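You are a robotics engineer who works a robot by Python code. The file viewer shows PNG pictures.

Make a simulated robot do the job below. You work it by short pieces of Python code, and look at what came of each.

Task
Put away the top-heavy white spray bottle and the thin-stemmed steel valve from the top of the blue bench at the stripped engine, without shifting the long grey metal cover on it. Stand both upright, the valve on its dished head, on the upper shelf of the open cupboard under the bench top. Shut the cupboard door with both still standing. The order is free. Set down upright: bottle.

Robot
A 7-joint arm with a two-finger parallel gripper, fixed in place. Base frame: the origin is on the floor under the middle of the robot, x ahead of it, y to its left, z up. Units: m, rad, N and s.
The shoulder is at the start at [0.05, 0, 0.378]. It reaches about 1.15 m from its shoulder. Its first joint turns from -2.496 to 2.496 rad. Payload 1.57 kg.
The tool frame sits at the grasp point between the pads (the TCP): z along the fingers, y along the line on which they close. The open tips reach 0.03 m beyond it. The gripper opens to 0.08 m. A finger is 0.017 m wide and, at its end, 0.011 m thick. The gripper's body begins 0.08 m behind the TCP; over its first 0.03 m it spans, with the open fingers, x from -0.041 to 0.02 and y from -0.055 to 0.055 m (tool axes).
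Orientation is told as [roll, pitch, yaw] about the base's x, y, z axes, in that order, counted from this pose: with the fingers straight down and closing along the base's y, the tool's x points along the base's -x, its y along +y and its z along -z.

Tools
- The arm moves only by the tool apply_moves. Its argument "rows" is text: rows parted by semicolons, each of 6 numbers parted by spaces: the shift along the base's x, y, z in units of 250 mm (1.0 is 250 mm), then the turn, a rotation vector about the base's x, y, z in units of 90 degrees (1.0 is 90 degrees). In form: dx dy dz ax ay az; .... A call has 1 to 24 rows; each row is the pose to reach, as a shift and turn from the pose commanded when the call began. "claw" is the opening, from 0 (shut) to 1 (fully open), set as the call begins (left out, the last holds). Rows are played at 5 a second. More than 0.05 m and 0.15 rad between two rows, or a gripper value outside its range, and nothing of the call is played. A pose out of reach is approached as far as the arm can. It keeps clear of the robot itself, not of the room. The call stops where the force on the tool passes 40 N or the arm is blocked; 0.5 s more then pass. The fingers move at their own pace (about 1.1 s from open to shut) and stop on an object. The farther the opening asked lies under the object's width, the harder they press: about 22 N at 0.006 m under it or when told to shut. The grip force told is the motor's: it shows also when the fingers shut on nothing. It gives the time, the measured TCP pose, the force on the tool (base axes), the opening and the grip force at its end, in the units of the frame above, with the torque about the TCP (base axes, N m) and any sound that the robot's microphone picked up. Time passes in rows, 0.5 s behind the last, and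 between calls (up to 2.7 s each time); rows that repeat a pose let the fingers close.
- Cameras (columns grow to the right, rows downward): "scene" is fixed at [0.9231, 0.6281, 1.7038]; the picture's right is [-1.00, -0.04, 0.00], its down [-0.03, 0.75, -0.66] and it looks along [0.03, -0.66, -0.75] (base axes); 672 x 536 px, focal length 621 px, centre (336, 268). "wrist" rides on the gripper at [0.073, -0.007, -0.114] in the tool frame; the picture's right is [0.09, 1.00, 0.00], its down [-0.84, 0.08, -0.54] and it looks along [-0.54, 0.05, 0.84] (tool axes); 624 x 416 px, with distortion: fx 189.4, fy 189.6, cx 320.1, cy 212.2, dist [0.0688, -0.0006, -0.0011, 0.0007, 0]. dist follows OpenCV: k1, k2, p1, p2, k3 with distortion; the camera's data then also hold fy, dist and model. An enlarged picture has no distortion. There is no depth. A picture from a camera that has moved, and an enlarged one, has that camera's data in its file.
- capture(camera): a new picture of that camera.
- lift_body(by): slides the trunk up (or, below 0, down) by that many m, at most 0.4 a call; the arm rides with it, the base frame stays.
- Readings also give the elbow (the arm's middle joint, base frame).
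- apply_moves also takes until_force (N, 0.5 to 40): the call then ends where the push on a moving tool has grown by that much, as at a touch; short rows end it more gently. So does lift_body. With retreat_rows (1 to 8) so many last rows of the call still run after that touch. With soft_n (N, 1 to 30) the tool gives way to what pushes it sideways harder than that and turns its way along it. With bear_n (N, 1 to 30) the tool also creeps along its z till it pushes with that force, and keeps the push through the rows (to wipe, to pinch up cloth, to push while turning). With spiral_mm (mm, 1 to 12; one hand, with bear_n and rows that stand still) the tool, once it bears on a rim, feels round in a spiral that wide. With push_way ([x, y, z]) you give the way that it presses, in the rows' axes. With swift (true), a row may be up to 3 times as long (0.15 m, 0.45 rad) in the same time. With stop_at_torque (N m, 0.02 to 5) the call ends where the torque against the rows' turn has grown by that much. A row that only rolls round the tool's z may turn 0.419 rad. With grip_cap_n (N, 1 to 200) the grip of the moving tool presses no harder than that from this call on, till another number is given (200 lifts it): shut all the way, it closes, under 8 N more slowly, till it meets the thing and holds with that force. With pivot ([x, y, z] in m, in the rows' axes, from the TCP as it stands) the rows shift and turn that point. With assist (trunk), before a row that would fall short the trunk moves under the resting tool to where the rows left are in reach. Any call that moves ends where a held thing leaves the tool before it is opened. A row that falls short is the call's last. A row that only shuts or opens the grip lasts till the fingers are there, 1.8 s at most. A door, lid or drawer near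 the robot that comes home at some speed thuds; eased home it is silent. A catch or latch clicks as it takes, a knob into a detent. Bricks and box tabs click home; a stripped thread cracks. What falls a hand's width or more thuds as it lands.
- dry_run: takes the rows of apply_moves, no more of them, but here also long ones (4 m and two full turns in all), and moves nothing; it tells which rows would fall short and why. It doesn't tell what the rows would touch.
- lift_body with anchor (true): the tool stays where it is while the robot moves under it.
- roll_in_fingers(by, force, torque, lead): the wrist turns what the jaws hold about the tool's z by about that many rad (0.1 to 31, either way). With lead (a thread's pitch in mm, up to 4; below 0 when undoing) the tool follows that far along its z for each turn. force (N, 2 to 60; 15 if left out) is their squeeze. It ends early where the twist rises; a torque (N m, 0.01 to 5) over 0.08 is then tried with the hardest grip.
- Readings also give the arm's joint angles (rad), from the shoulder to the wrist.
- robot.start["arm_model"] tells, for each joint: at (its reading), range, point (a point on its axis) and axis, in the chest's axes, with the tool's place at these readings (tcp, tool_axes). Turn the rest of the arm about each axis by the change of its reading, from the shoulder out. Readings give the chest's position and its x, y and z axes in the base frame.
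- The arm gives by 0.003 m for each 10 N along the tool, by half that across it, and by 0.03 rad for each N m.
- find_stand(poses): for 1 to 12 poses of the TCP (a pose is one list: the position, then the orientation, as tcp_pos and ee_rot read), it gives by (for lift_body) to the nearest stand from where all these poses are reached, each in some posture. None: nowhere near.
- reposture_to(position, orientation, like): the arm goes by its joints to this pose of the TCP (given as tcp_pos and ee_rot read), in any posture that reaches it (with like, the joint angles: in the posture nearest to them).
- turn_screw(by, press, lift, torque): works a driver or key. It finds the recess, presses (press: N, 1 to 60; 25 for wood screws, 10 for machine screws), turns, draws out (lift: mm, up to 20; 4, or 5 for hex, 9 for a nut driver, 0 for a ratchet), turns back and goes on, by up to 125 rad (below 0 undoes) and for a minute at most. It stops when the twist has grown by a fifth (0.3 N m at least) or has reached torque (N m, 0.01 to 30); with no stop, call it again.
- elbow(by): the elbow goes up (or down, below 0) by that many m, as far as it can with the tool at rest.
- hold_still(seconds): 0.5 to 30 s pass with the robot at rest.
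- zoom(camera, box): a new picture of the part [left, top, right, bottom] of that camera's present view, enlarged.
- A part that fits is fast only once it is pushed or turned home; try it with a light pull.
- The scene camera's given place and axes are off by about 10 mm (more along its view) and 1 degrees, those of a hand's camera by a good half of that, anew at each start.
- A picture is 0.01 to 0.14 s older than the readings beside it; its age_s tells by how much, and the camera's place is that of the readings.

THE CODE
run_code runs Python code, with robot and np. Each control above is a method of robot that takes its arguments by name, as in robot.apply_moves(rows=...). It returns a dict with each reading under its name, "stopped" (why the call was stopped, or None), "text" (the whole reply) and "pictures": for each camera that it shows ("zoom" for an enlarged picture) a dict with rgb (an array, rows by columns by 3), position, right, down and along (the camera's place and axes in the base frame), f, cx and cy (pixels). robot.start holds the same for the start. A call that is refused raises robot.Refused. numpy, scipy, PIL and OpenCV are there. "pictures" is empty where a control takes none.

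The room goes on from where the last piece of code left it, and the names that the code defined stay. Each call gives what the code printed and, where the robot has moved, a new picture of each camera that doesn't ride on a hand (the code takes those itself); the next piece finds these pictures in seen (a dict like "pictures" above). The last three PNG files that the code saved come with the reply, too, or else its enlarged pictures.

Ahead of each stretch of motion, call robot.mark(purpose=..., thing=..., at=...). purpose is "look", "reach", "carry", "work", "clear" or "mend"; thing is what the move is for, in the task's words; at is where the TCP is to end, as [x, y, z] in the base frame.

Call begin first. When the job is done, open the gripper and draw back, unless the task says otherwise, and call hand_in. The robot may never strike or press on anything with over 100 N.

Request:
begin()

```text
The code runs in /workdir/runs/start0.
time_s: 0.0
tcp_pos: [0.3948, 0.0365, 0.7378]
ee_rot: [0.001, -0.001, 0.0]
force: [0.4, 0.3, -0.2]
ft_torque: [-0.01, -0.01, -0.01]
width: 0.0797
grasp_force: 0.0
joint angles: [-0.511, -0.033, 0.201, 0.318, -0.431, 0.648, 0.387]
elbow: [0.1721, -0.0541, 0.9822]
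trunk travel left (down, up): [-0.098, 0.112]
chest position: [-0.0001, 0.0002, 0.4641]
chest axes: [[1.0, 0.0, -0.0005], [0.0, 1.0, -0.0008], [0.0005, 0.0008, 1.0]]
at 0 s; pictures: scene
```

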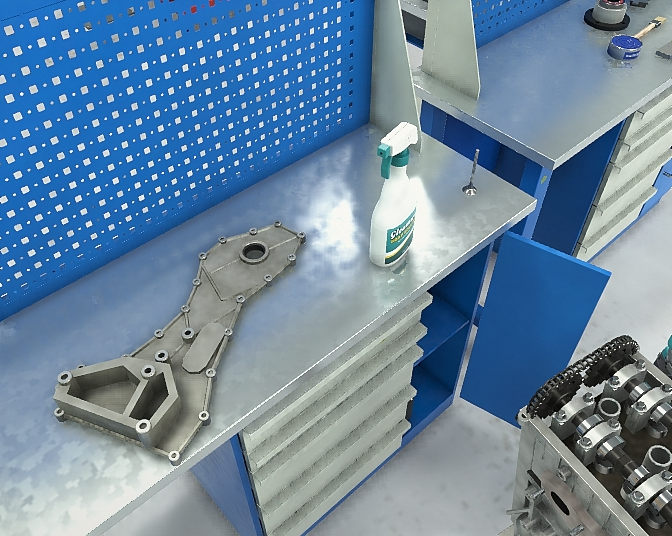

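```python
s=robot.start
for k,v in s.items():
    if k!='pictures': print(k, v)
for c,p in s['pictures'].items():
    print(c,{k:v for k,v in p.items() if k!='rgb'})
from PIL import Image
w=robot.capture(camera='wrist')
for c,p in w['pictures'].items():
    print(c,{k:v for k,v in p.items() if k!='rgb'})
    Image.fromarray(p['rgb']).resize((1248,832),Image.LANCZOS).save('w0.png')
```

```text
stopped None
text time_s: 0.0
tcp_pos: [0.3948, 0.0365, 0.7378]
ee_rot: [0.001, -0.001, 0.0]
force: [0.4, 0.3, -0.2]
ft_torque: [-0.01, -0.01, -0.01]
width: 0.0797
grasp_force: 0.0
joint angles: [-0.511, -0.033, 0.201, 0.318, -0.431, 0.648, 0.387]
elbow: [0.1721, -0.0541, 0.9822]
trunk travel left (down, up): [-0.098, 0.112]
chest position: [-0.0001, 0.0002, 0.4641]
chest axes: [[1.0, 0.0, -0.0005], [0.0, 1.0, -0.0008], [0.0005, 0.0008, 1.0]]
time_s 0.0
tcp_pos [0.3948, 0.0365, 0.7378]
ee_rot [0.001, -0.001, 0.0]
force [0.4, 0.3, -0.2]
ft_torque [-0.01, -0.01, -0.01]
width 0.0797
grasp_force 0.0
joint angles [-0.511, -0.033, 0.201, 0.318, -0.431, 0.648, 0.387]
elbow [0.1721, -0.0541, 0.9822]
trunk travel left (down, up) [-0.098, 0.112]
chest position [-0.0001, 0.0002, 0.4641]
chest axes [[1.0, 0.0, -0.0005], [0.0, 1.0, -0.0008], [0.0005, 0.0008, 1.0]]
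arm_model {'at': [-0.51121, -0.03246, 0.20106, 0.31782, -0.43075, 0.64734, 0.38711], 'range': [[-2.46091, 2.46091], [-0.41888, 0.64577], [-0.62832, 0.62832], [-0.29671, 0.64577], [-2.86234, 2.86234], [-0.68068, 0.68068], [-3.00197, 3.00197]], 'point': [[0.0498, -0.0003, -0.0847], [0.0436, -0.0039, 0.144], [0.0385, -0.0233, 0.2858], [0.1731, -0.0556, 0.5176], [0.2352, -0.0303, 0.5438], [0.3941, 0.0346, 0.4899], [0.3941, 0.0346, 0.4299]], 'axis': [[0.0005, 0.0008, -1.0], [-1.4677, 2.6165, 0.0014], [1.736, 0.9737, 0.196], [-1.9343, 3.1348, 1.5593], [0.8627, 0.3514, 0.3637], [-1.1328, 2.7779, 0.0029], [0.0005, 0.0013, -1.0]], 'slides': [False, False, False, False, False, False, False], 'tcp': [0.3942, 0.0348, 0.2749], 'tool_axes': [[-1.0, -0.0001, -0.0005], [-0.0001, 1.0, 0.0013], [0.0005, 0.0013, -1.0]]}
scene {'position': array([0.9231, 0.6281, 1.7038]), 'right': array([-0.9991, -0.0415,  0.    ]), 'down': array([-0.0311,  0.7481, -0.6629]), 'along': array([ 0.0275, -0.6623, -0.7487]), 'f': 620.6, 'cx': 336.0, 'cy': 268.0, 'age_s': 0.04}
wrist {'position': array([0.3224, 0.0295, 0.8516]), 'right': array([-0.0924,  0.9957, -0.0018]), 'down': array([0.8371, 0.0787, 0.5415]), 'along': array([ 0.5393,  0.0486, -0.8408]), 'f': 189.4, 'cx': 320.1, 'cy': 212.2, 'fy': 189.6, 'dist': array([ 0.0688, -0.0006, -0.0011,  0.0007,  0.    ]), 'model': 'radial', 'age_s': 0.051}
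wrist {'position': array([0.3224, 0.0295, 0.8516]), 'right': array([-0.0924,  0.9957, -0.0018]), 'down': array([0.8371, 0.0787, 0.5415]), 'along': array([ 0.5393,  0.0486, -0.8408]), 'f': 189.4, 'cx': 320.1, 'cy': 212.2, 'fy': 189.6, 'dist': array([ 0.0688, -0.0006, -0.0011,  0.0007,  0.    ]), 'model': 'radial', 'age_s': 0.051}
at 0 s; pictures: w0.png
```

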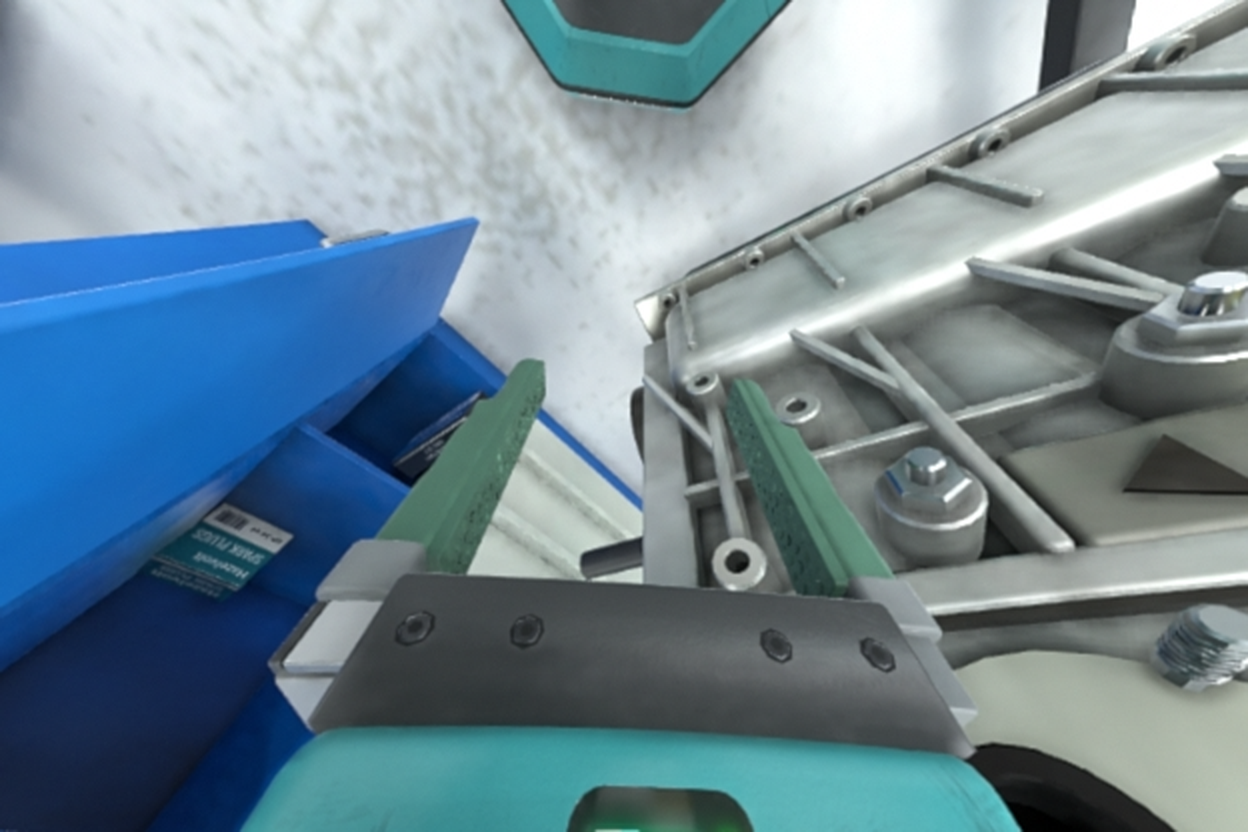

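```python
def z(cam,box,name):
    r=robot.zoom(camera=cam,box=box)
    p=r['pictures']['zoom']
    Image.fromarray(p['rgb']).save(name)
    print(name,p['rgb'].shape,{k:v for k,v in p.items() if k!='rgb'})
    return p
Z1=z('scene',[330,100,554,280],'z1.png')
Z2=z('scene',[380,200,672,450],'z2.png')
Image.fromarray(s['pictures']['scene']['rgb']).resize((1344,1072),Image.LANCZOS).save('s0.png')
```

```text
z1.png (536, 672, 3) {'position': array([0.9231, 0.6281, 1.7038]), 'right': array([-0.9991, -0.0415,  0.    ]), 'down': array([-0.0311,  0.7481, -0.6629]), 'along': array([ 0.0275, -0.6623, -0.7487]), 'f': 1847.9, 'cx': 20.4, 'cy': 500.3, 'age_s': 0.04}
z2.png (536, 672, 3) {'position': array([0.9231, 0.6281, 1.7038]), 'right': array([-0.9991, -0.0415,  0.    ]), 'down': array([-0.0311,  0.7481, -0.6629]), 'along': array([ 0.0275, -0.6623, -0.7487]), 'f': 1330.5, 'cx': -48.4, 'cy': 145.8, 'age_s': 0.04}
at 0 s; pictures: z1.png, z2.png, s0.png
```

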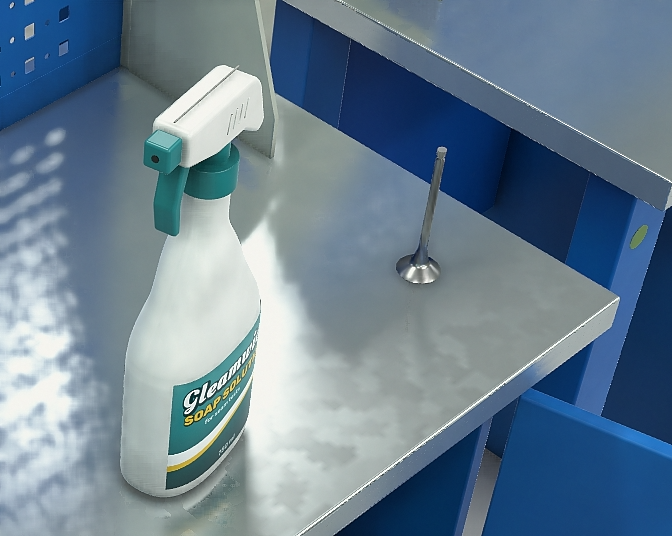

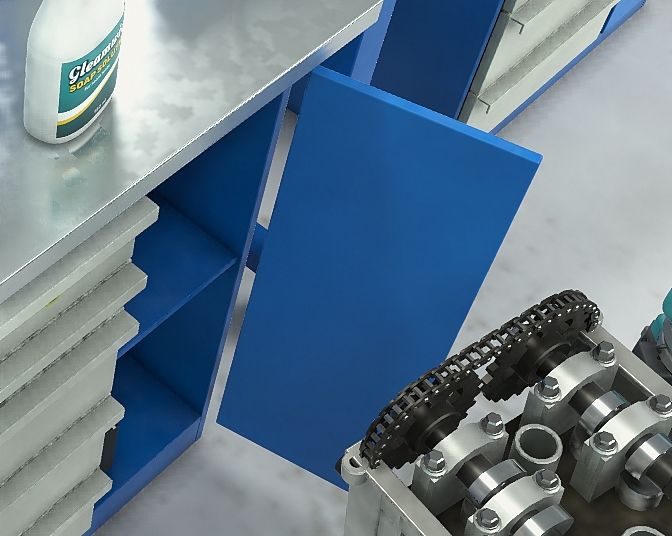

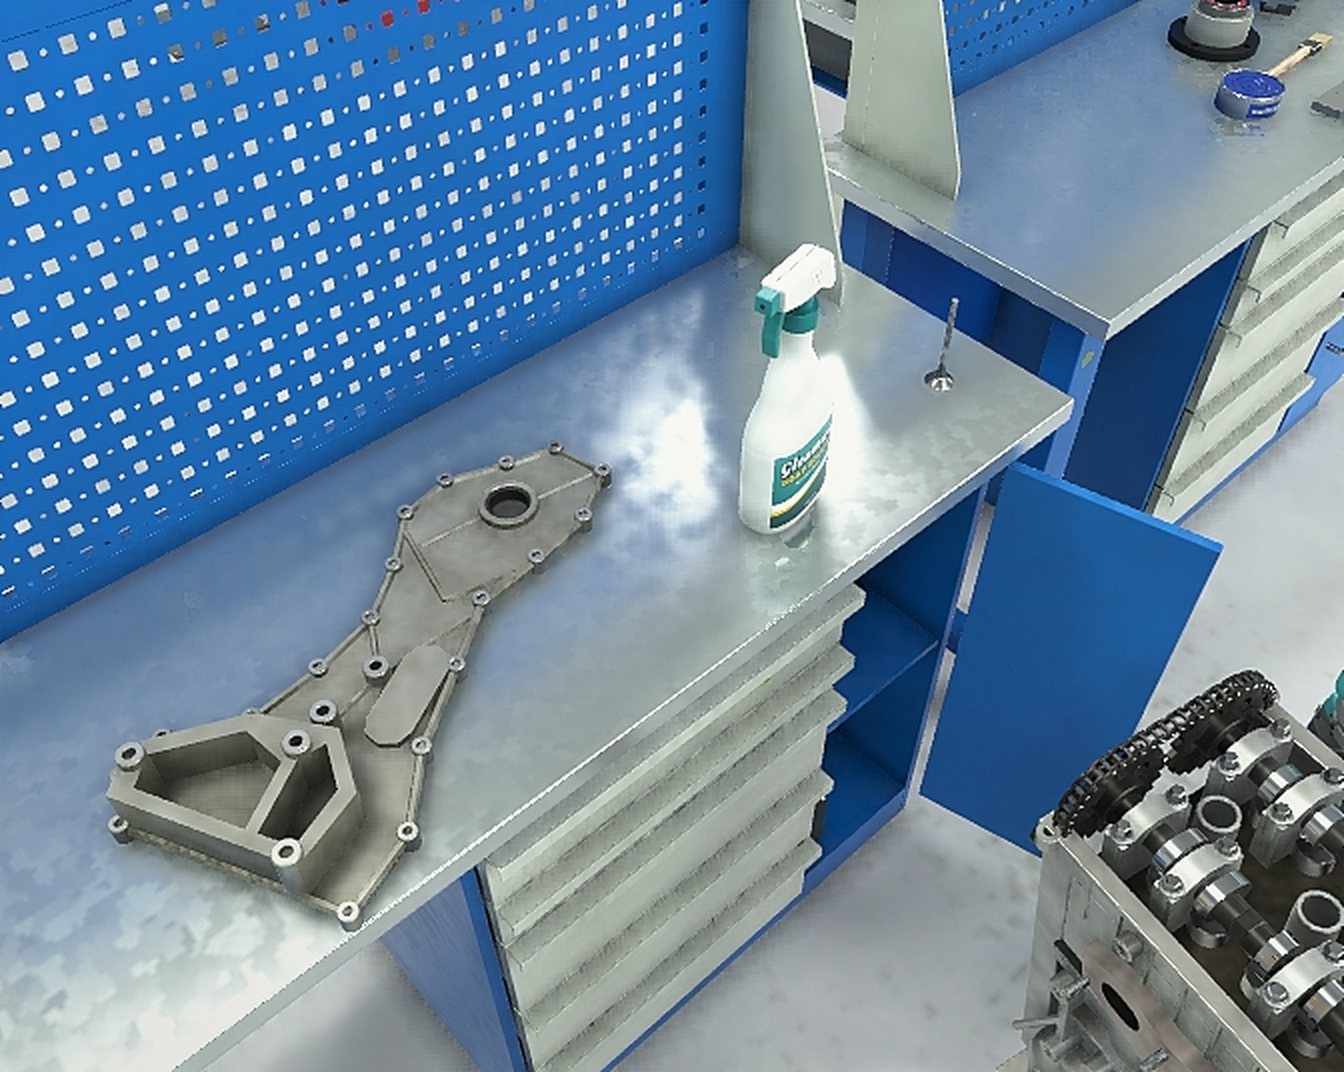

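```python
import cv2
from scipy.spatial.transform import Rotation as Rot
np.set_printoptions(precision=4,suppress=True,linewidth=160)
S0=s['pictures']['scene']; W0=w['pictures']['wrist']
def ray(p,u,v):
    if 'dist' in p and p.get('dist') is not None:
        K=np.array([[p['f'],0,p['cx']],[0,p.get('fy',p['f']),p['cy']],[0,0,1]])
        x,y=cv2.undistortPointsIter(np.array([[[u,v]]],float),K,np.array(p['dist'],float),None,None,(3,100,1e-9))[0,0]
    else:
        x=(u-p['cx'])/p['f']; y=(v-p['cy'])/p['f']
    d=np.array(p['along'])+x*np.array(p['right'])+y*np.array(p['down'])
    return np.array(p['position'],float), d/np.linalg.norm(d)
def onz(p,u,v,zz):
    o,d=ray(p,u,v); return o+d*(zz-o[2])/d[2]
def proj(p,X):
    X=np.array(X,float)-p['position']
    x=X@p['right']/(X@p['along']); y=X@p['down']/(X@p['along'])
    if 'dist' in p and p.get('dist') is not None:
        k1,k2,p1,p2,k3=p['dist']; r2=x*x+y*y; k=1+k1*r2+k2*r2*r2+k3*r2**3
        x,y=x*k+2*p1*x*y+p2*(r2+2*x*x), y*k+p1*(r2+2*y*y)+2*p2*x*y
    return np.array([p['cx']+p['f']*x,p['cy']+p.get('fy',p['f'])*y]).T
def tri(*rs):
    A=np.zeros((3,3));b=np.zeros(3)
    for o,d in rs:
        M=np.eye(3)-np.outer(d,d);A+=M;b+=M@o
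    X=np.linalg.solve(A,b)
    return X,[float(np.linalg.norm(np.cross(X-o,d))) for o,d in rs]
Z3=z('wrist',[0,80,300,360],'z3.png')
Z4=z('wrist',[0,0,624,416],'z4.png')
Z5=z('scene',[480,310,672,536],'z5.png')
```

```text
z3.png (414, 624, 3) {'position': array([0.3224, 0.0295, 0.8516]), 'right': array([-0.0924,  0.9957, -0.0018]), 'down': array([0.8371, 0.0787, 0.5415]), 'along': array([ 0.5393,  0.0486, -0.8408]), 'f': 290.2, 'cx': 455.5, 'cy': 195.6, 'age_s': 0.051}
z4.png (414, 624, 3) {'position': array([0.3224, 0.0295, 0.8516]), 'right': array([-0.0924,  0.9957, -0.0018]), 'down': array([0.8371, 0.0787, 0.5415]), 'along': array([ 0.5393,  0.0486, -0.8408]), 'f': 202.1, 'cx': 317.2, 'cy': 209.9, 'age_s': 0.051}
z5.png (536, 672, 3) {'position': array([0.9231, 0.6281, 1.7038]), 'right': array([-0.9991, -0.0415,  0.    ]), 'down': array([-0.0311,  0.7481, -0.6629]), 'along': array([ 0.0275, -0.6623, -0.7487]), 'f': 1471.8, 'cx': -124.9, 'cy': -99.6, 'age_s': 0.04}
at 0 s; pictures: z3.png, z4.png, z5.png
```

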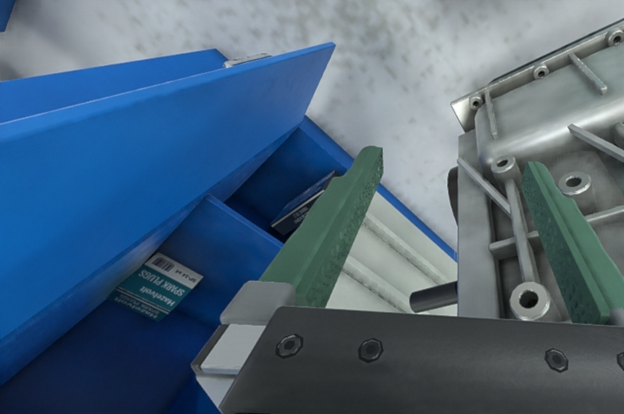

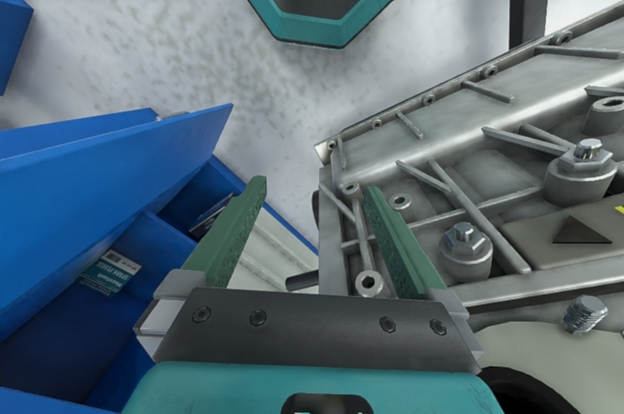

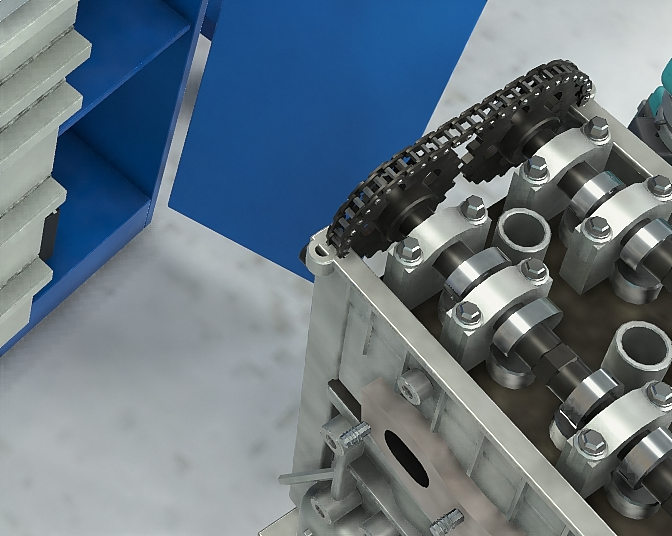

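```python
print('shelf corner',tri(ray(Z2,236,259),ray(W0,151.3,212)))
print('bottom corner',tri(ray(Z2,200,438),ray(W0,220.3,158.5)))
print('floor of cupboard corner',tri(ray(Z2,200,417),ray(W0,216,165)))
# vertical hinge edge: bottom (216,422), top (316,67)
for zb in [0.0,0.05,0.1,0.15]:
    P=onz(Z2,216,422,zb)
    o,d=ray(Z2,313,71)
    t=np.linalg.lstsq(d[:2,None],(P-o)[:2],rcond=None)[0][0]
    T=o+t*d
    Q=onz(Z2,539,163,T[2])
    print(zb,P,T,Q,'wrist outer bottom',onz(W0,238.5,109,zb))
for zz in [0.8,0.85,0.9]:
    print(zz,'corner',onz(Z1,619,298,zz),'edge',onz(S0,88,536,zz),'back',onz(Z1,122,67,zz),'valve',onz(Z1,418,270,zz),'bottle',onz(Z1,185,465,zz))
```

```text
shelf corner (array([ 0.6222, -0.3443,  0.4384]), [0.014169415926821095, 0.01416941592682108])
bottom corner (array([ 0.6124, -0.3496,  0.0246]), [0.0245720915866634, 0.024572091586663427])
floor of cupboard corner (array([ 0.6204, -0.3449,  0.0852]), [0.021771100353139, 0.021771100353138773])
0.0 [ 0.5819 -0.3624  0.    ] [ 0.5873 -0.3642  0.7173] [ 0.3838 -0.246   0.7173] wrist outer bottom [ 0.4258 -0.28    0.    ]
0.05 [ 0.5919 -0.3333  0.05  ] [ 0.5972 -0.3351  0.7462] [ 0.3996 -0.2203  0.7462] wrist outer bottom [ 0.4197 -0.2618  0.05  ]
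0.1 [ 0.6019 -0.3043  0.1   ] [ 0.607  -0.306   0.7752] [ 0.4154 -0.1947  0.7752] wrist outer bottom [ 0.4136 -0.2437  0.1   ]
0.15 [ 0.6119 -0.2752  0.15  ] [ 0.6169 -0.2769  0.8041] [ 0.4313 -0.169   0.8041] wrist outer bottom [ 0.4076 -0.2255  0.15  ]
0.8 corner [ 0.5318 -0.3847  0.8   ] edge [1.284  0.3463 0.8   ] back [ 0.8924 -0.6516  0.8   ] valve [ 0.674  -0.4092  0.8   ] bottle [ 0.8483 -0.2072  0.8   ]
0.85 corner [ 0.5534 -0.3286  0.85  ] edge [1.2641 0.3619 0.85  ] back [ 0.8941 -0.5808  0.85  ] valve [ 0.6878 -0.3518  0.85  ] bottle [ 0.8525 -0.161   0.85  ]
0.9 corner [ 0.5751 -0.2726  0.9   ] edge [1.2441 0.3775 0.9   ] back [ 0.8958 -0.51    0.9   ] valve [ 0.7015 -0.2944  0.9   ] bottle [ 0.8566 -0.1148  0.9   ]
at 0 s; pictures: none, as the robot has not moved
```

```python
def zb(cam,box,name,gam=1.0,sc=2):
    r=robot.zoom(camera=cam,box=box)
    p=r['pictures']['zoom']
    im=(255*(p['rgb']/255.)**gam).astype(np.uint8)
    h,w_=im.shape[:2]
    Image.fromarray(im).resize((w_*sc,h*sc),Image.LANCZOS).save(name)
    q=dict(p); q['f']=p['f']*sc; q['cx']=(p['cx'])*sc; q['cy']=(p['cy'])*sc
    q['rgb']=np.array(Image.open(name))
    return q
Z6=zb('wrist',[0,190,230,400],'z6.png',0.6)
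Z7=zb('scene',[350,110,450,200],'z7.png')
Z8=zb('scene',[340,185,450,280],'z8.png')
```

```text
at 0 s; pictures: z6.png, z7.png, z8.png
```

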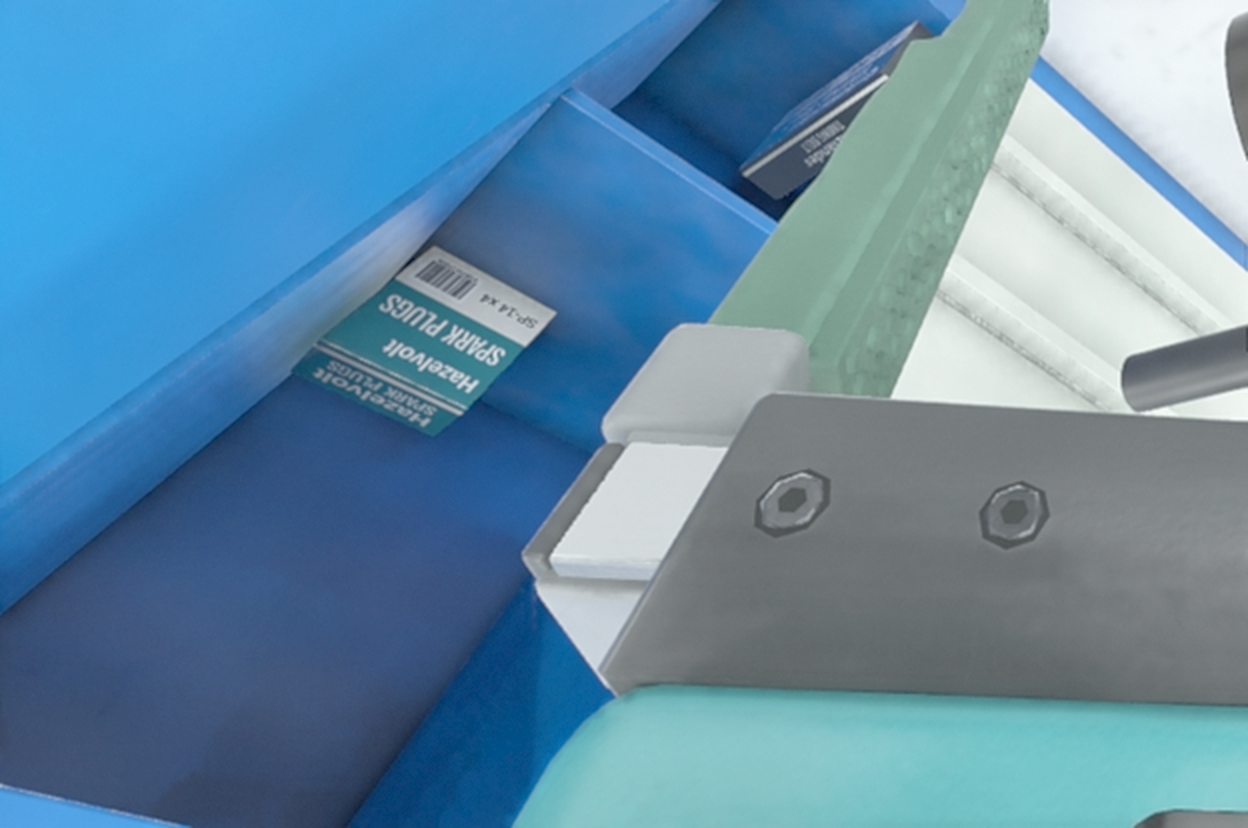

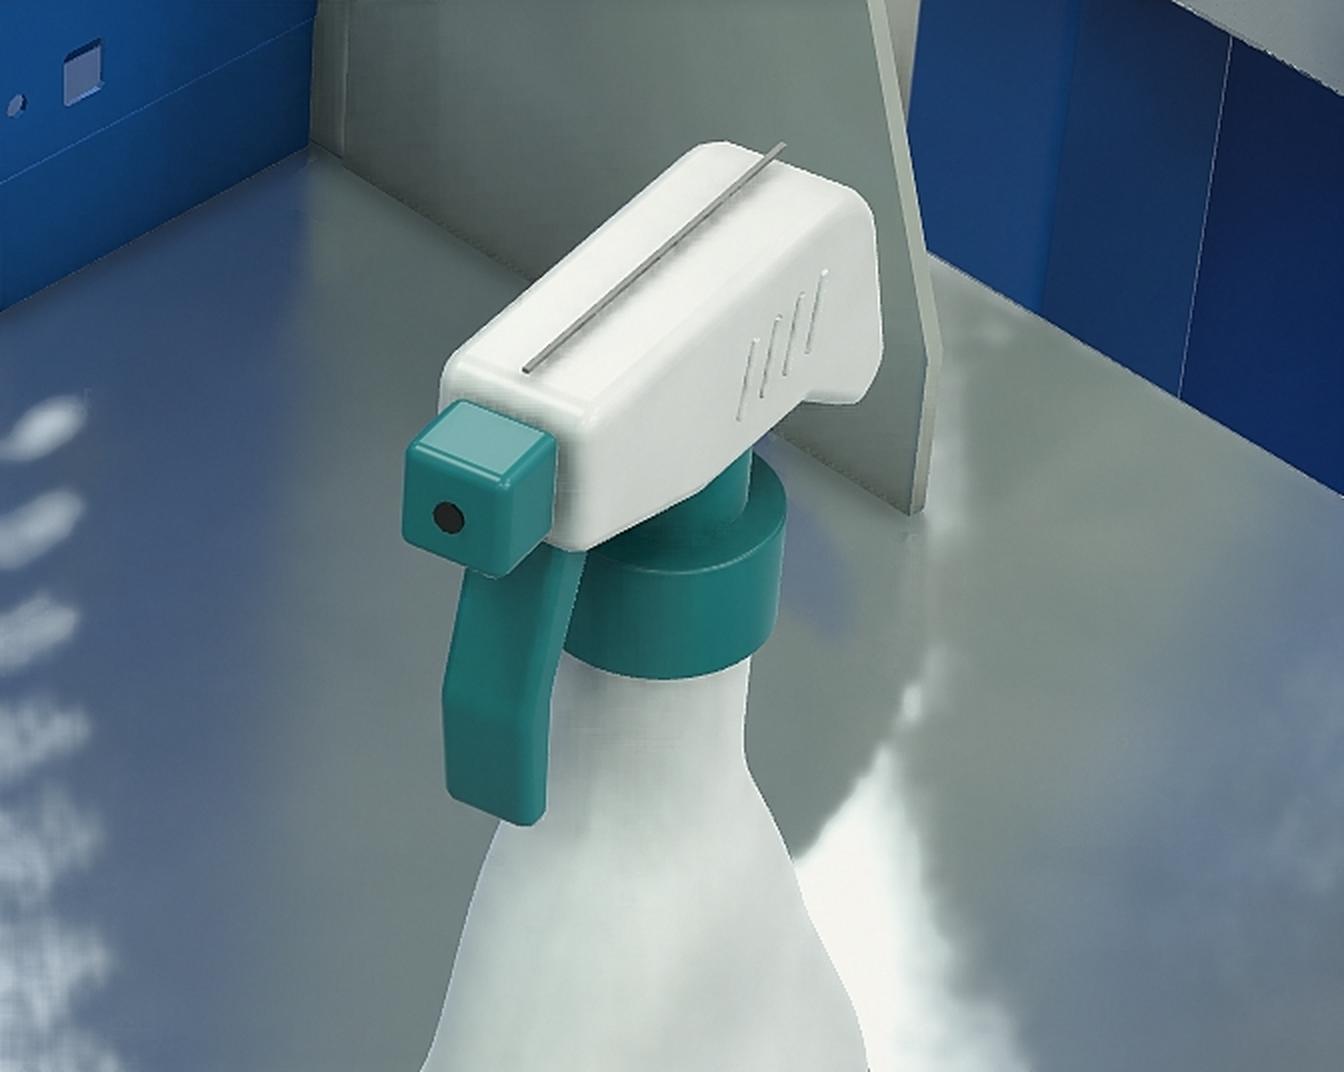

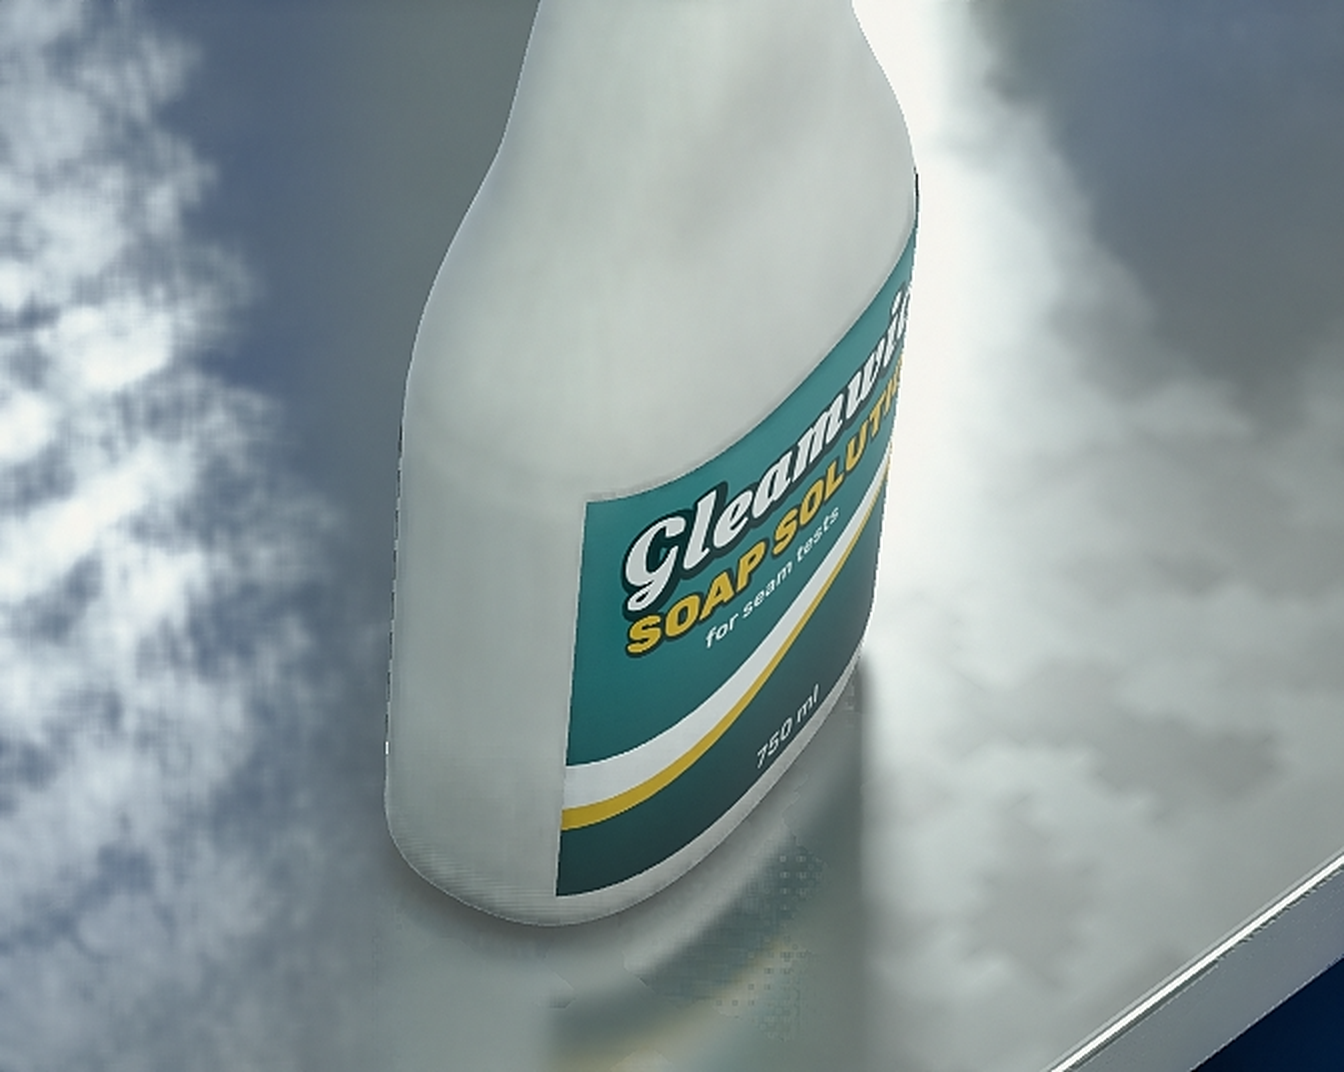

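```python
for zz in [1.08,1.11,1.14]:
    a=onz(Z7,526,372,zz);b=onz(Z7,784,144,zz)
    print(zz,a,b,np.degrees(np.arctan2(*(a-b)[1::-1])),np.linalg.norm(a-b))
for zz in [0.44]:
    for n,uv in dict(sh_corner=(566,93),sh_front=(770,234),box1=(436,245),box2=(557,313),back1=(480,402),back2=(596,452)).items():
        print(n,onz(Z6,*uv,zz))
# engine features
print('pin',tri(ray(Z5,280,480),ray(W0,291,282)))
for zz in [1.0,1.05,1.1,1.15,1.2]:
    print(zz,'eng corner',onz(Z5,318,240,zz),onz(Z5,590,100,zz),onz(Z5,615,536,zz))
am=s['arm_model']
def fk(q,chest_z=None):
    pts=[np.array(p,float) for p in am['point']]; axs=[np.array(a,float) for a in am['axis']]
    tcp=np.array(am['tcp'],float); R=np.array(am['tool_axes'],float).T
    dq=np.array(q)-np.array(am['at'])
    for i in range(7):
        r=Rot.from_rotvec(axs[i]*dq[i]).as_matrix(); c=pts[i].copy()
        for j in range(i+1,7):
            pts[j]=c+r@(pts[j]-c); axs[j]=r@axs[j]
        tcp=c+r@(tcp-c); R=r@R
    off=np.array([0,0,0.4641 if chest_z is None else chest_z])
    return tcp+off,R,np.array(pts)+off
print(fk(np.zeros(7)))
```

```text
1.08 [ 0.8728 -0.2045  1.08  ] [ 0.8354 -0.2591  1.08  ] 55.53762723700714 0.0661301549789811
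1.11 [ 0.8752 -0.1645  1.11  ] [ 0.8396 -0.2164  1.11  ] 55.537627237007136 0.06294980126085109
1.14 [ 0.8776 -0.1244  1.14  ] [ 0.8438 -0.1737  1.14  ] 55.53762723700711 0.05976944754272124
sh_corner [ 0.6271 -0.3658  0.44  ]
sh_front [ 0.7356 -0.2671  0.44  ]
box1 [ 0.7686 -0.5047  0.44  ]
box2 [ 0.8329 -0.4456  0.44  ]
back1 [ 0.9499 -0.5493  0.44  ]
back2 [ 1.0129 -0.478   0.44  ]
pin (array([0.6392, 0.0958, 0.571 ]), [0.10142003870892823, 0.10142003870892816])
1.0 eng corner [0.7043 0.2361 1.    ] [0.5354 0.1405 1.    ] [0.5911 0.3832 1.    ]
1.05 eng corner [0.7198 0.264  1.05  ] [0.5629 0.1751 1.05  ] [0.6147 0.4006 1.05  ]
1.1 eng corner [0.7354 0.2918 1.1   ] [0.5904 0.2098 1.1   ] [0.6383 0.418  1.1   ]
1.15 eng corner [0.7509 0.3197 1.15  ] [0.618  0.2444 1.15  ] [0.6619 0.4354 1.15  ]
1.2 eng corner [0.7665 0.3475 1.2   ] [0.6455 0.2791 1.2   ] [0.6855 0.4528 1.2   ]
(array([ 0.2789, -0.0155,  1.4179]), array([[ 1.    , -0.    , -0.0003],
       [ 0.    ,  1.    , -0.0006],
       [ 0.0003,  0.0006,  1.    ]]), array([[ 0.0498, -0.0003,  0.3794],
       [ 0.0427, -0.0005,  0.6081],
       [ 0.0427, -0.015 ,  0.7506],
       [ 0.1664, -0.0152,  0.9906],
       [ 0.1663, -0.0152,  1.0625],
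       [ 0.2789, -0.0153,  1.2029],
       [ 0.279 , -0.0154,  1.2629]]))
at 0 s; pictures: none, as the robot has not moved
```

```python
Z9=zb('scene',[580,310,672,420],'z9.png',0.8)
Z10=zb('wrist',[280,100,624,416],'z10.png',1.0)
Z11=zb('wrist',[100,70,260,170],'z11.png',1.0)
for X in [(0.3948,0.0365,0.7378),(0.436,-0.0185,0.818),(0.436,-0.0185,0.848),(0.436,0.0915,0.848)]:
    print(X,proj(Z9,X))
```

```text
(0.3948, 0.0365, 0.7378) [1104.9927  767.7483]
(0.436, -0.0185, 0.818) [950.1954 256.0552]
(0.436, -0.0185, 0.848) [1011.4894  156.2794]
(0.436, 0.0915, 0.848) [1201.4884  704.6225]
at 0 s; pictures: z9.png, z10.png, z11.png
```

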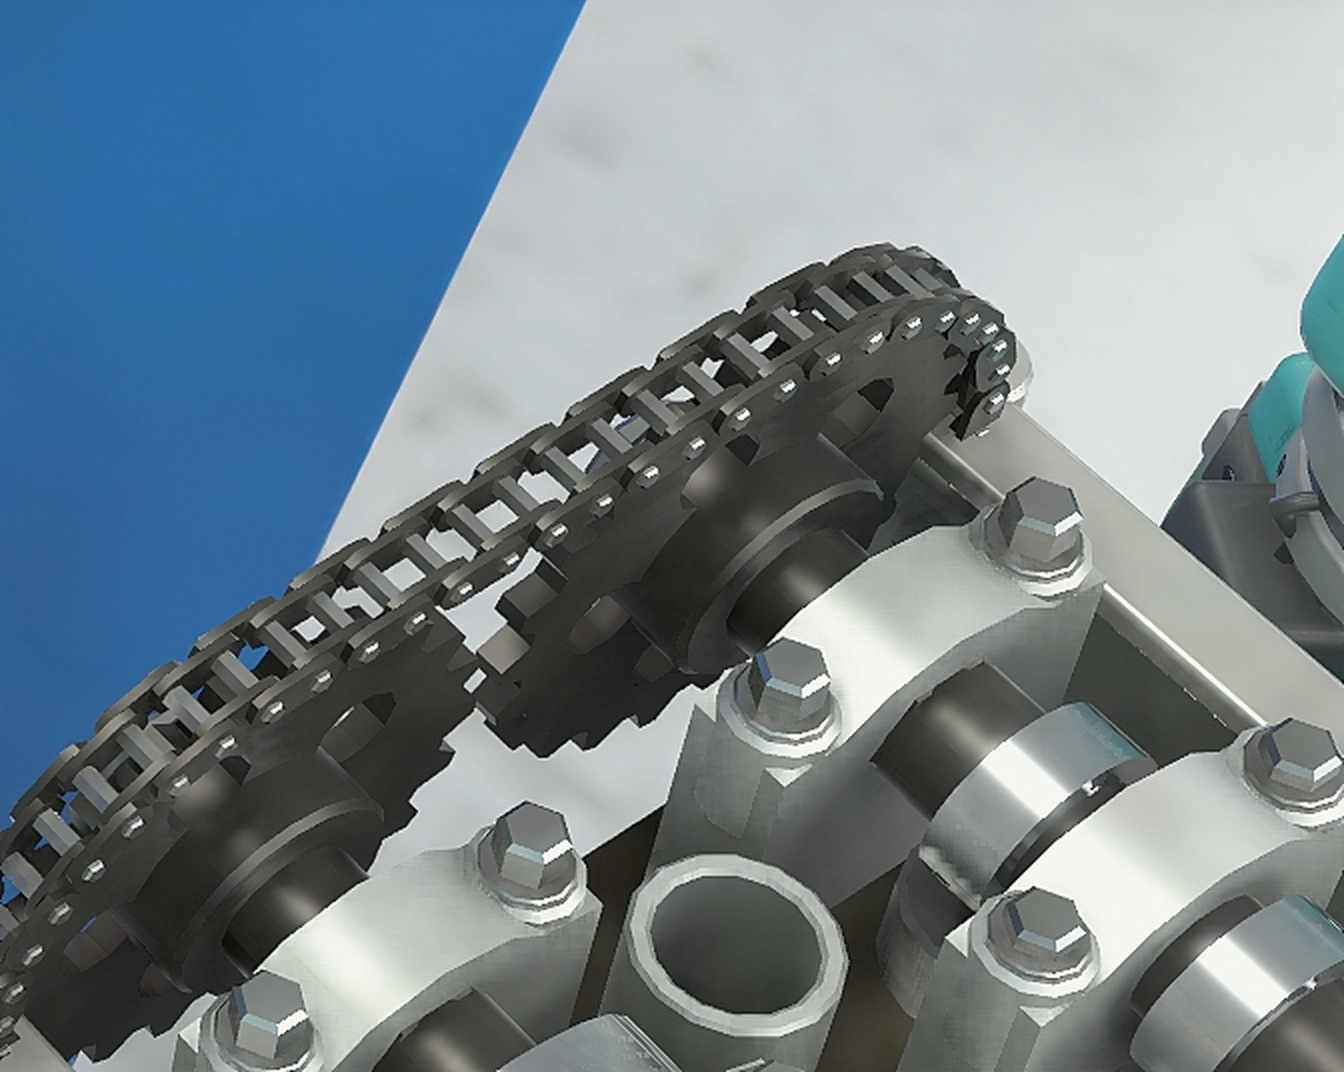

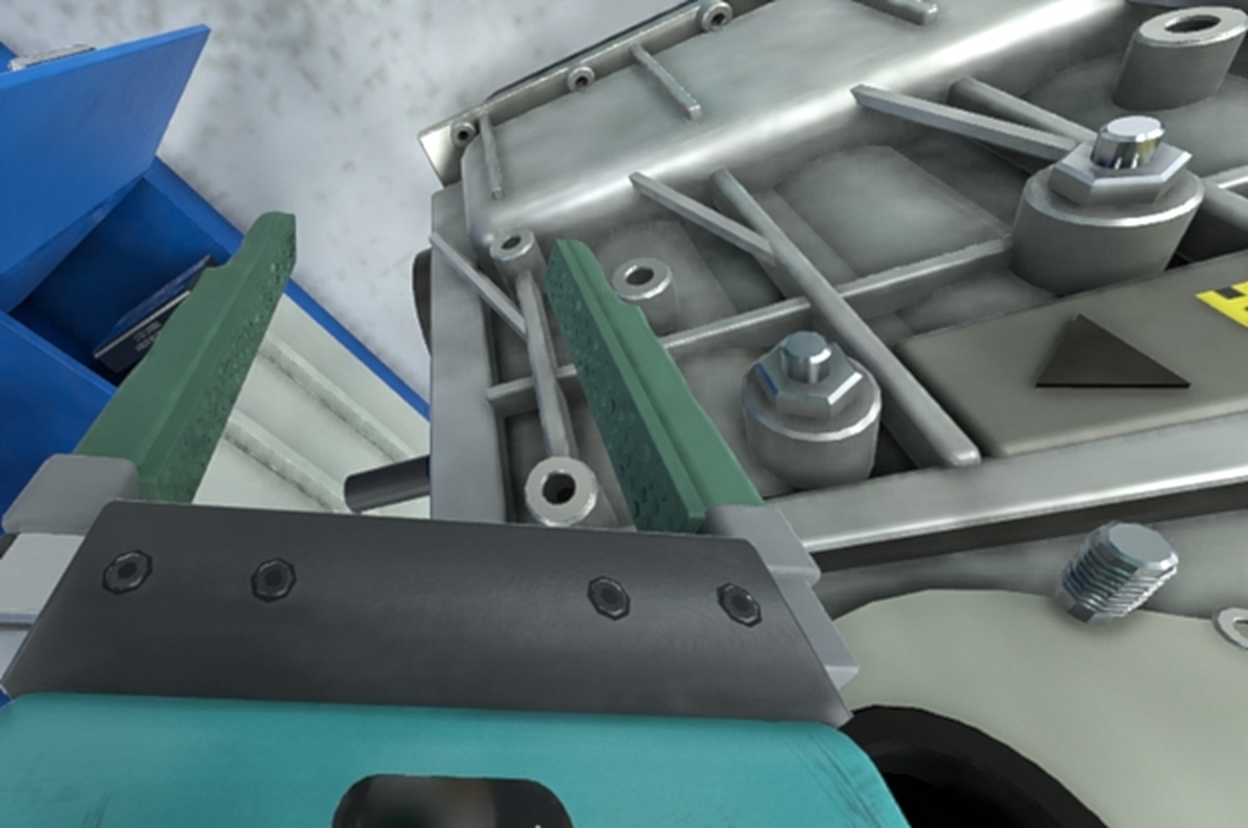

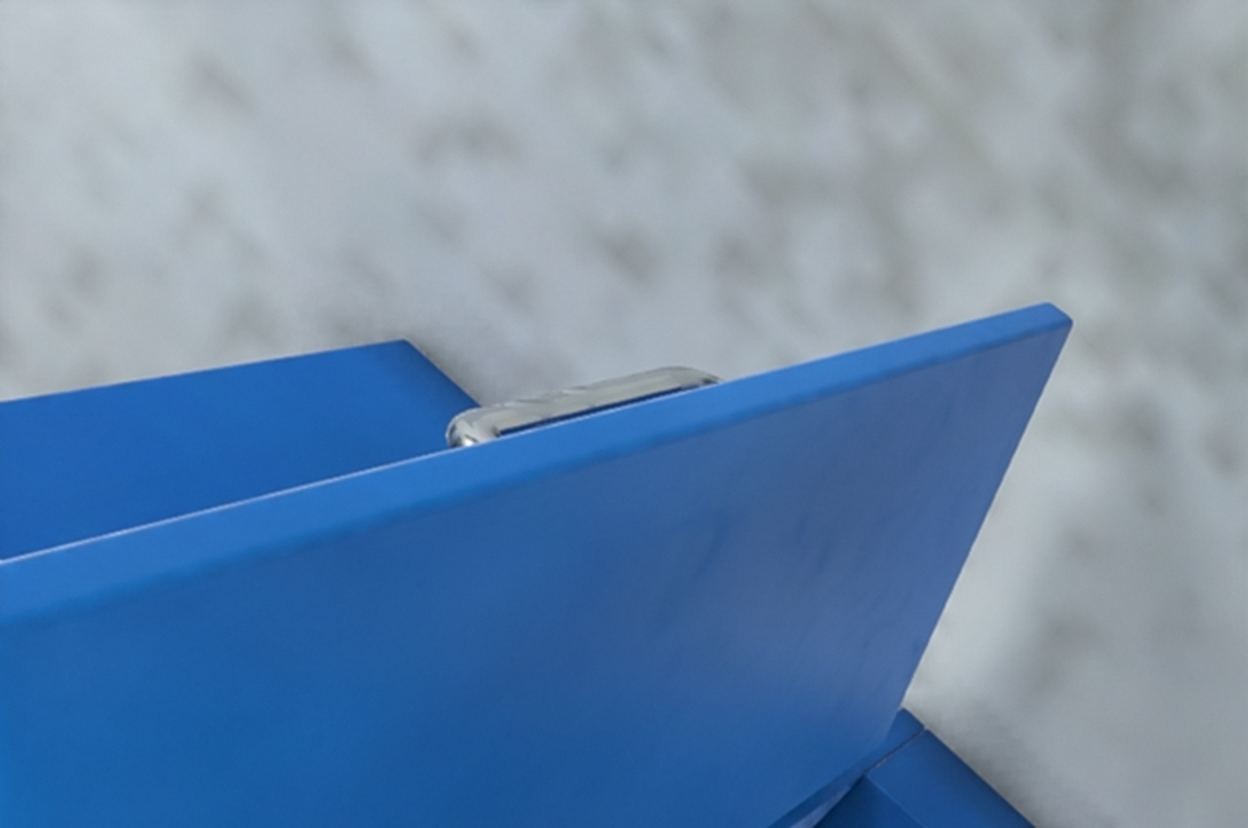

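```python
R0=np.diag([-1.,1,-1])
def Rof(az,dn,roll=0):
    return Rot.from_euler('z',az,degrees=True).as_matrix()@Rot.from_euler('y',-(90-dn),degrees=True).as_matrix()@R0@Rot.from_euler('z',roll,degrees=True).as_matrix()
def eul(R):
    import warnings
    with warnings.catch_warnings():
        warnings.simplefilter('ignore')
        return Rot.from_matrix(R@R0.T).as_euler('xyz')
def Rm(e): return Rot.from_euler('xyz',e).as_matrix()@R0
cmd=[np.array(s['tcp_pos']),Rm(s['ee_rot'])]
def rows_of(poses,base=None):
    p0,Ra=base or cmd
    out=[]
    for p,R in poses:
        d=(np.array(p)-p0)/0.25; a=Rot.from_matrix(R@Ra.T).as_rotvec()/(np.pi/2)
        out.append(' '.join('%.5f'%x for x in list(d)+list(a)))
    return '; '.join(out)
def P(p,az,dn,roll=0): return (np.array(p,float),Rof(az,dn,roll))
def stand(ps): 
    return robot.find_stand(poses=[[float(x) for x in list(p)+list(eul(R))] for p,R in ps])['text']
for nm,ps in dict(b35=[P((0.85,-0.2,1.03),-35,0)],b15=[P((0.85,-0.2,1.03),-15,0)],b15d=[P((0.85,-0.2,1.05),-15,15)],b10=[P((0.85,-0.2,1.03),10,0)],v=[P((0.68,-0.39,0.9),-30,30)],cb=[P((0.77,-0.32,0.64),-30,0)],cv=[P((0.73,-0.3,0.51),-30,30)]).items():
    print(nm,stand(ps)); print('   ',robot.dry_run(rows=rows_of(ps))['text'])
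```

```text
b35 by: 0.1
    would fall short: row 1 (row 1: the arm can't take that pose from this posture; short by 0.031 m and 0.087 rad; the last pose is in reach with the trunk moved by 0.1 m; with assist the robot looks for a place from which the rows are in reach)
b15 by: 0.1
    every row is in reach
b15d by: 0.1
    would fall short: row 1 (row 1: the arm can't take that pose from this posture; short by 0.163 m and 0.367 rad; the last pose is in reach with the trunk moved by 0.1 m; with assist the robot looks for a place from which the rows are in reach)
b10 by: 0.1
    would fall short: row 1 (row 1: the arm can't take that pose from this posture; short by 0.041 m and 0.105 rad; the last pose is in reach with the trunk moved by 0.1 m; with assist the robot looks for a place from which the rows are in reach)
v by: 0.1
    every row is in reach
cb by: 0.0
    every row is in reach
cv by: 0.0
    every row is in reach
at 0 s; pictures: scene
```

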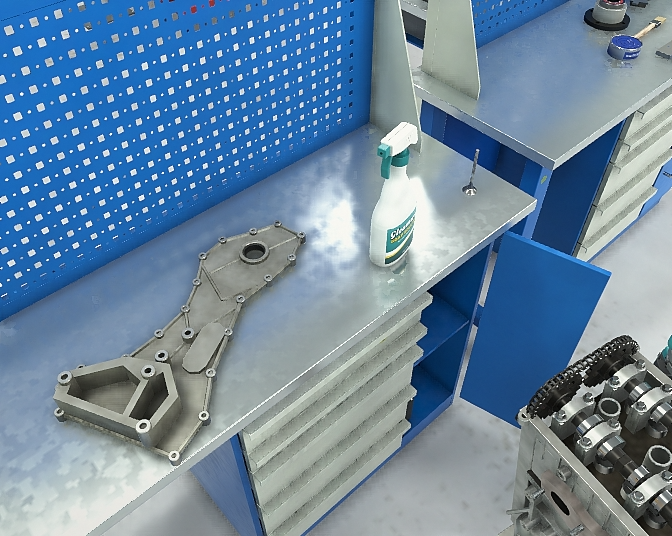

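```python
robot.mark(purpose='reach',thing='white spray bottle',at=[0.395,0.036,0.838])
r=robot.lift_body(by=0.1)
print(r['text'])
cmd=[np.array(r['tcp_pos']),Rm(r['ee_rot'])]
def wr(name,gam=1.0):
    p=robot.capture(camera='wrist')['pictures']['wrist']
    im=(255*(p['rgb']/255.)**gam).astype(np.uint8)
    Image.fromarray(im).resize((1248,832),Image.LANCZOS).save(name)
    return p
W1=wr('w1.png')
print({k:v for k,v in W1.items() if k!='rgb'})
```

```text
time_s: 1.8
tcp_pos: [0.3953, 0.0365, 0.8365]
ee_rot: [-0.001, -0.001, 0.0]
force: [0.3, -0.3, 0.5]
ft_torque: [-0.01, 0.03, 0.0]
width: 0.0797
grasp_force: 0.0
joint angles: [-0.511, -0.031, 0.201, 0.318, -0.433, 0.648, 0.387]
elbow: [0.1719, -0.057, 1.0801]
trunk travel left (down, up): [-0.198, 0.012]
chest position: [0.0007, 0.0005, 0.5644]
chest axes: [[1.0, 0.0, -0.0005], [0.0, 1.0, -0.0008], [0.0005, 0.0008, 1.0]]
{'position': array([0.3234, 0.0291, 0.9515]), 'right': array([-0.0933,  0.9957, -0.0006]), 'down': array([0.8372, 0.0788, 0.5412]), 'along': array([ 0.5389,  0.05  , -0.8408]), 'f': 189.4, 'cx': 320.1, 'cy': 212.2, 'fy': 189.6, 'dist': array([ 0.0688, -0.0006, -0.0011,  0.0007,  0.    ]), 'model': 'radial', 'age_s': 0.03}
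at 2 s; pictures: scene, w1.png
```

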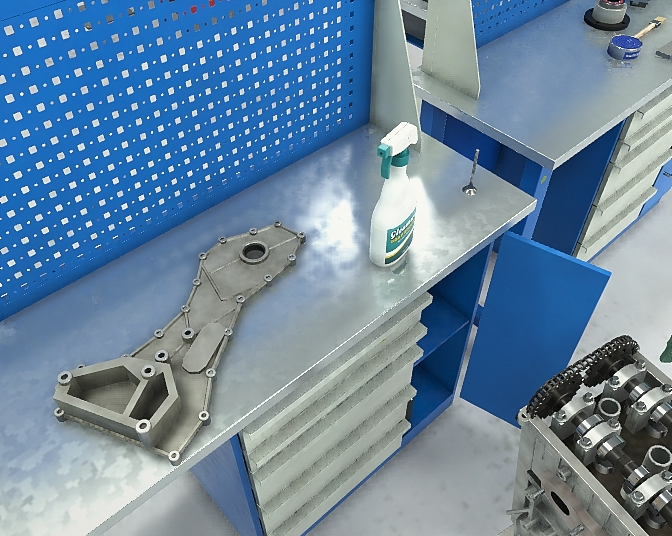

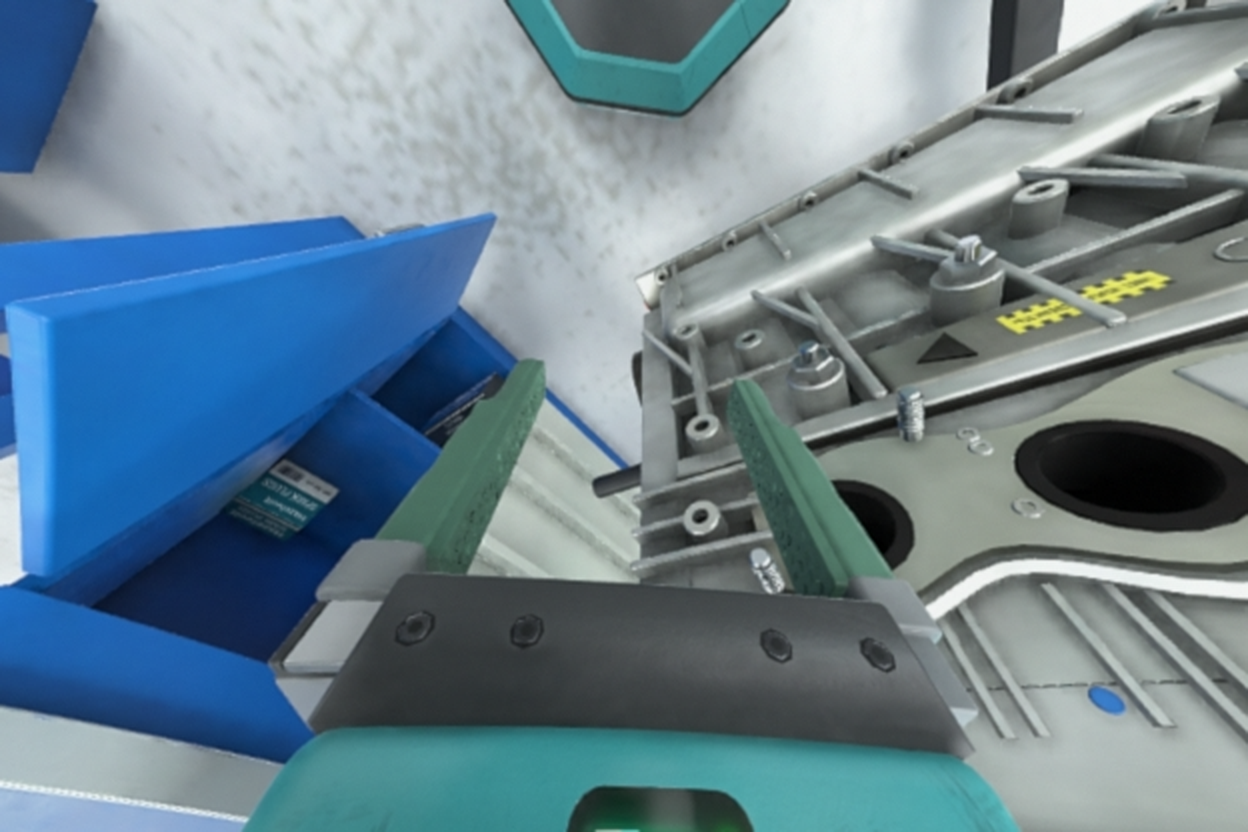

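```python
def r2(p,u,v): return ray(p,u/2-0.25,v/2-0.25)
for n,a,b in [('boss',(738,561),(703,426)),('nut stud',(924,457),(809,347)),('nut2',(1220,280),(968,241)),('studtip',(1222,626),(909,394)),('pin',(584,567),(595,488)),('tri',(1166,436),(945,334)),('boss2',(702,383),(686,330)),('pan',(636,301),(636,278)),('shelf',(303,424),(354,388)),('box',(294,535),(340,490)),('doorbot',(477,218),(495,214)),('cabbot',(441,317),(459,305))]:
    print(n,tri(r2(W0,*a),r2(W1,*b)))
print('door top outer',tri(r2(W1,50,320),ray(Z2,538,164)))
print('door top hinge',tri(r2(W1,52,578),ray(Z2,313,72)))
Z12=zb('wrist',[0,130,240,416],'z12.png',0.7)
Z13=zb('scene',[580,310,672,420],'z13.png',0.8)
```

```text
boss (array([0.4495, 0.0806, 0.7502]), [0.00029241912992050966, 0.00029241912992041376])
nut stud (array([0.3937, 0.1302, 0.7474]), [0.0005846180236807034, 0.0005846180236807377])
nut2 (array([0.3401, 0.2042, 0.7204]), [0.0005559973415940302, 0.0005559973415938965])
studtip (array([0.3931, 0.1536, 0.8002]), [0.0004679142748568667, 0.00046791427485687895])
pin (array([0.6118, 0.0057, 0.6373]), [0.00037652181144339153, 0.00037652181144338405])
tri (array([0.3832, 0.2038, 0.7401]), [0.0006450430385116735, 0.0006450430385116956])
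boss2 (array([0.428 , 0.0781, 0.6318]), [0.00032751995820116925, 0.0003275199582011208])
pan (array([0.4265, 0.0331, 0.4586]), [0.000520943645414123, 0.0005209436454141077])
shelf (array([ 0.6356, -0.3756,  0.4253]), [0.0003155005977617196, 0.0003155005977616193])
box (array([ 0.8443, -0.4568,  0.4288]), [0.0006929439991563259, 0.0006929439991563385])
doorbot (array([ 0.4173, -0.2543,  0.072 ]), [0.0009865989606422125, 0.0009865989606423198])
cabbot (array([ 0.6316, -0.3931, -0.0098]), [0.000971276996650664, 0.0009712769966506098])
door top outer (array([ 0.4091, -0.2067,  0.7716]), [0.00800542856263232, 0.008005428562632125])
door top hinge (array([ 0.5982, -0.328 ,  0.7634]), [0.008720400252342808, 0.008720400252342525])
at 2 s; pictures: z12.png, z13.png
```

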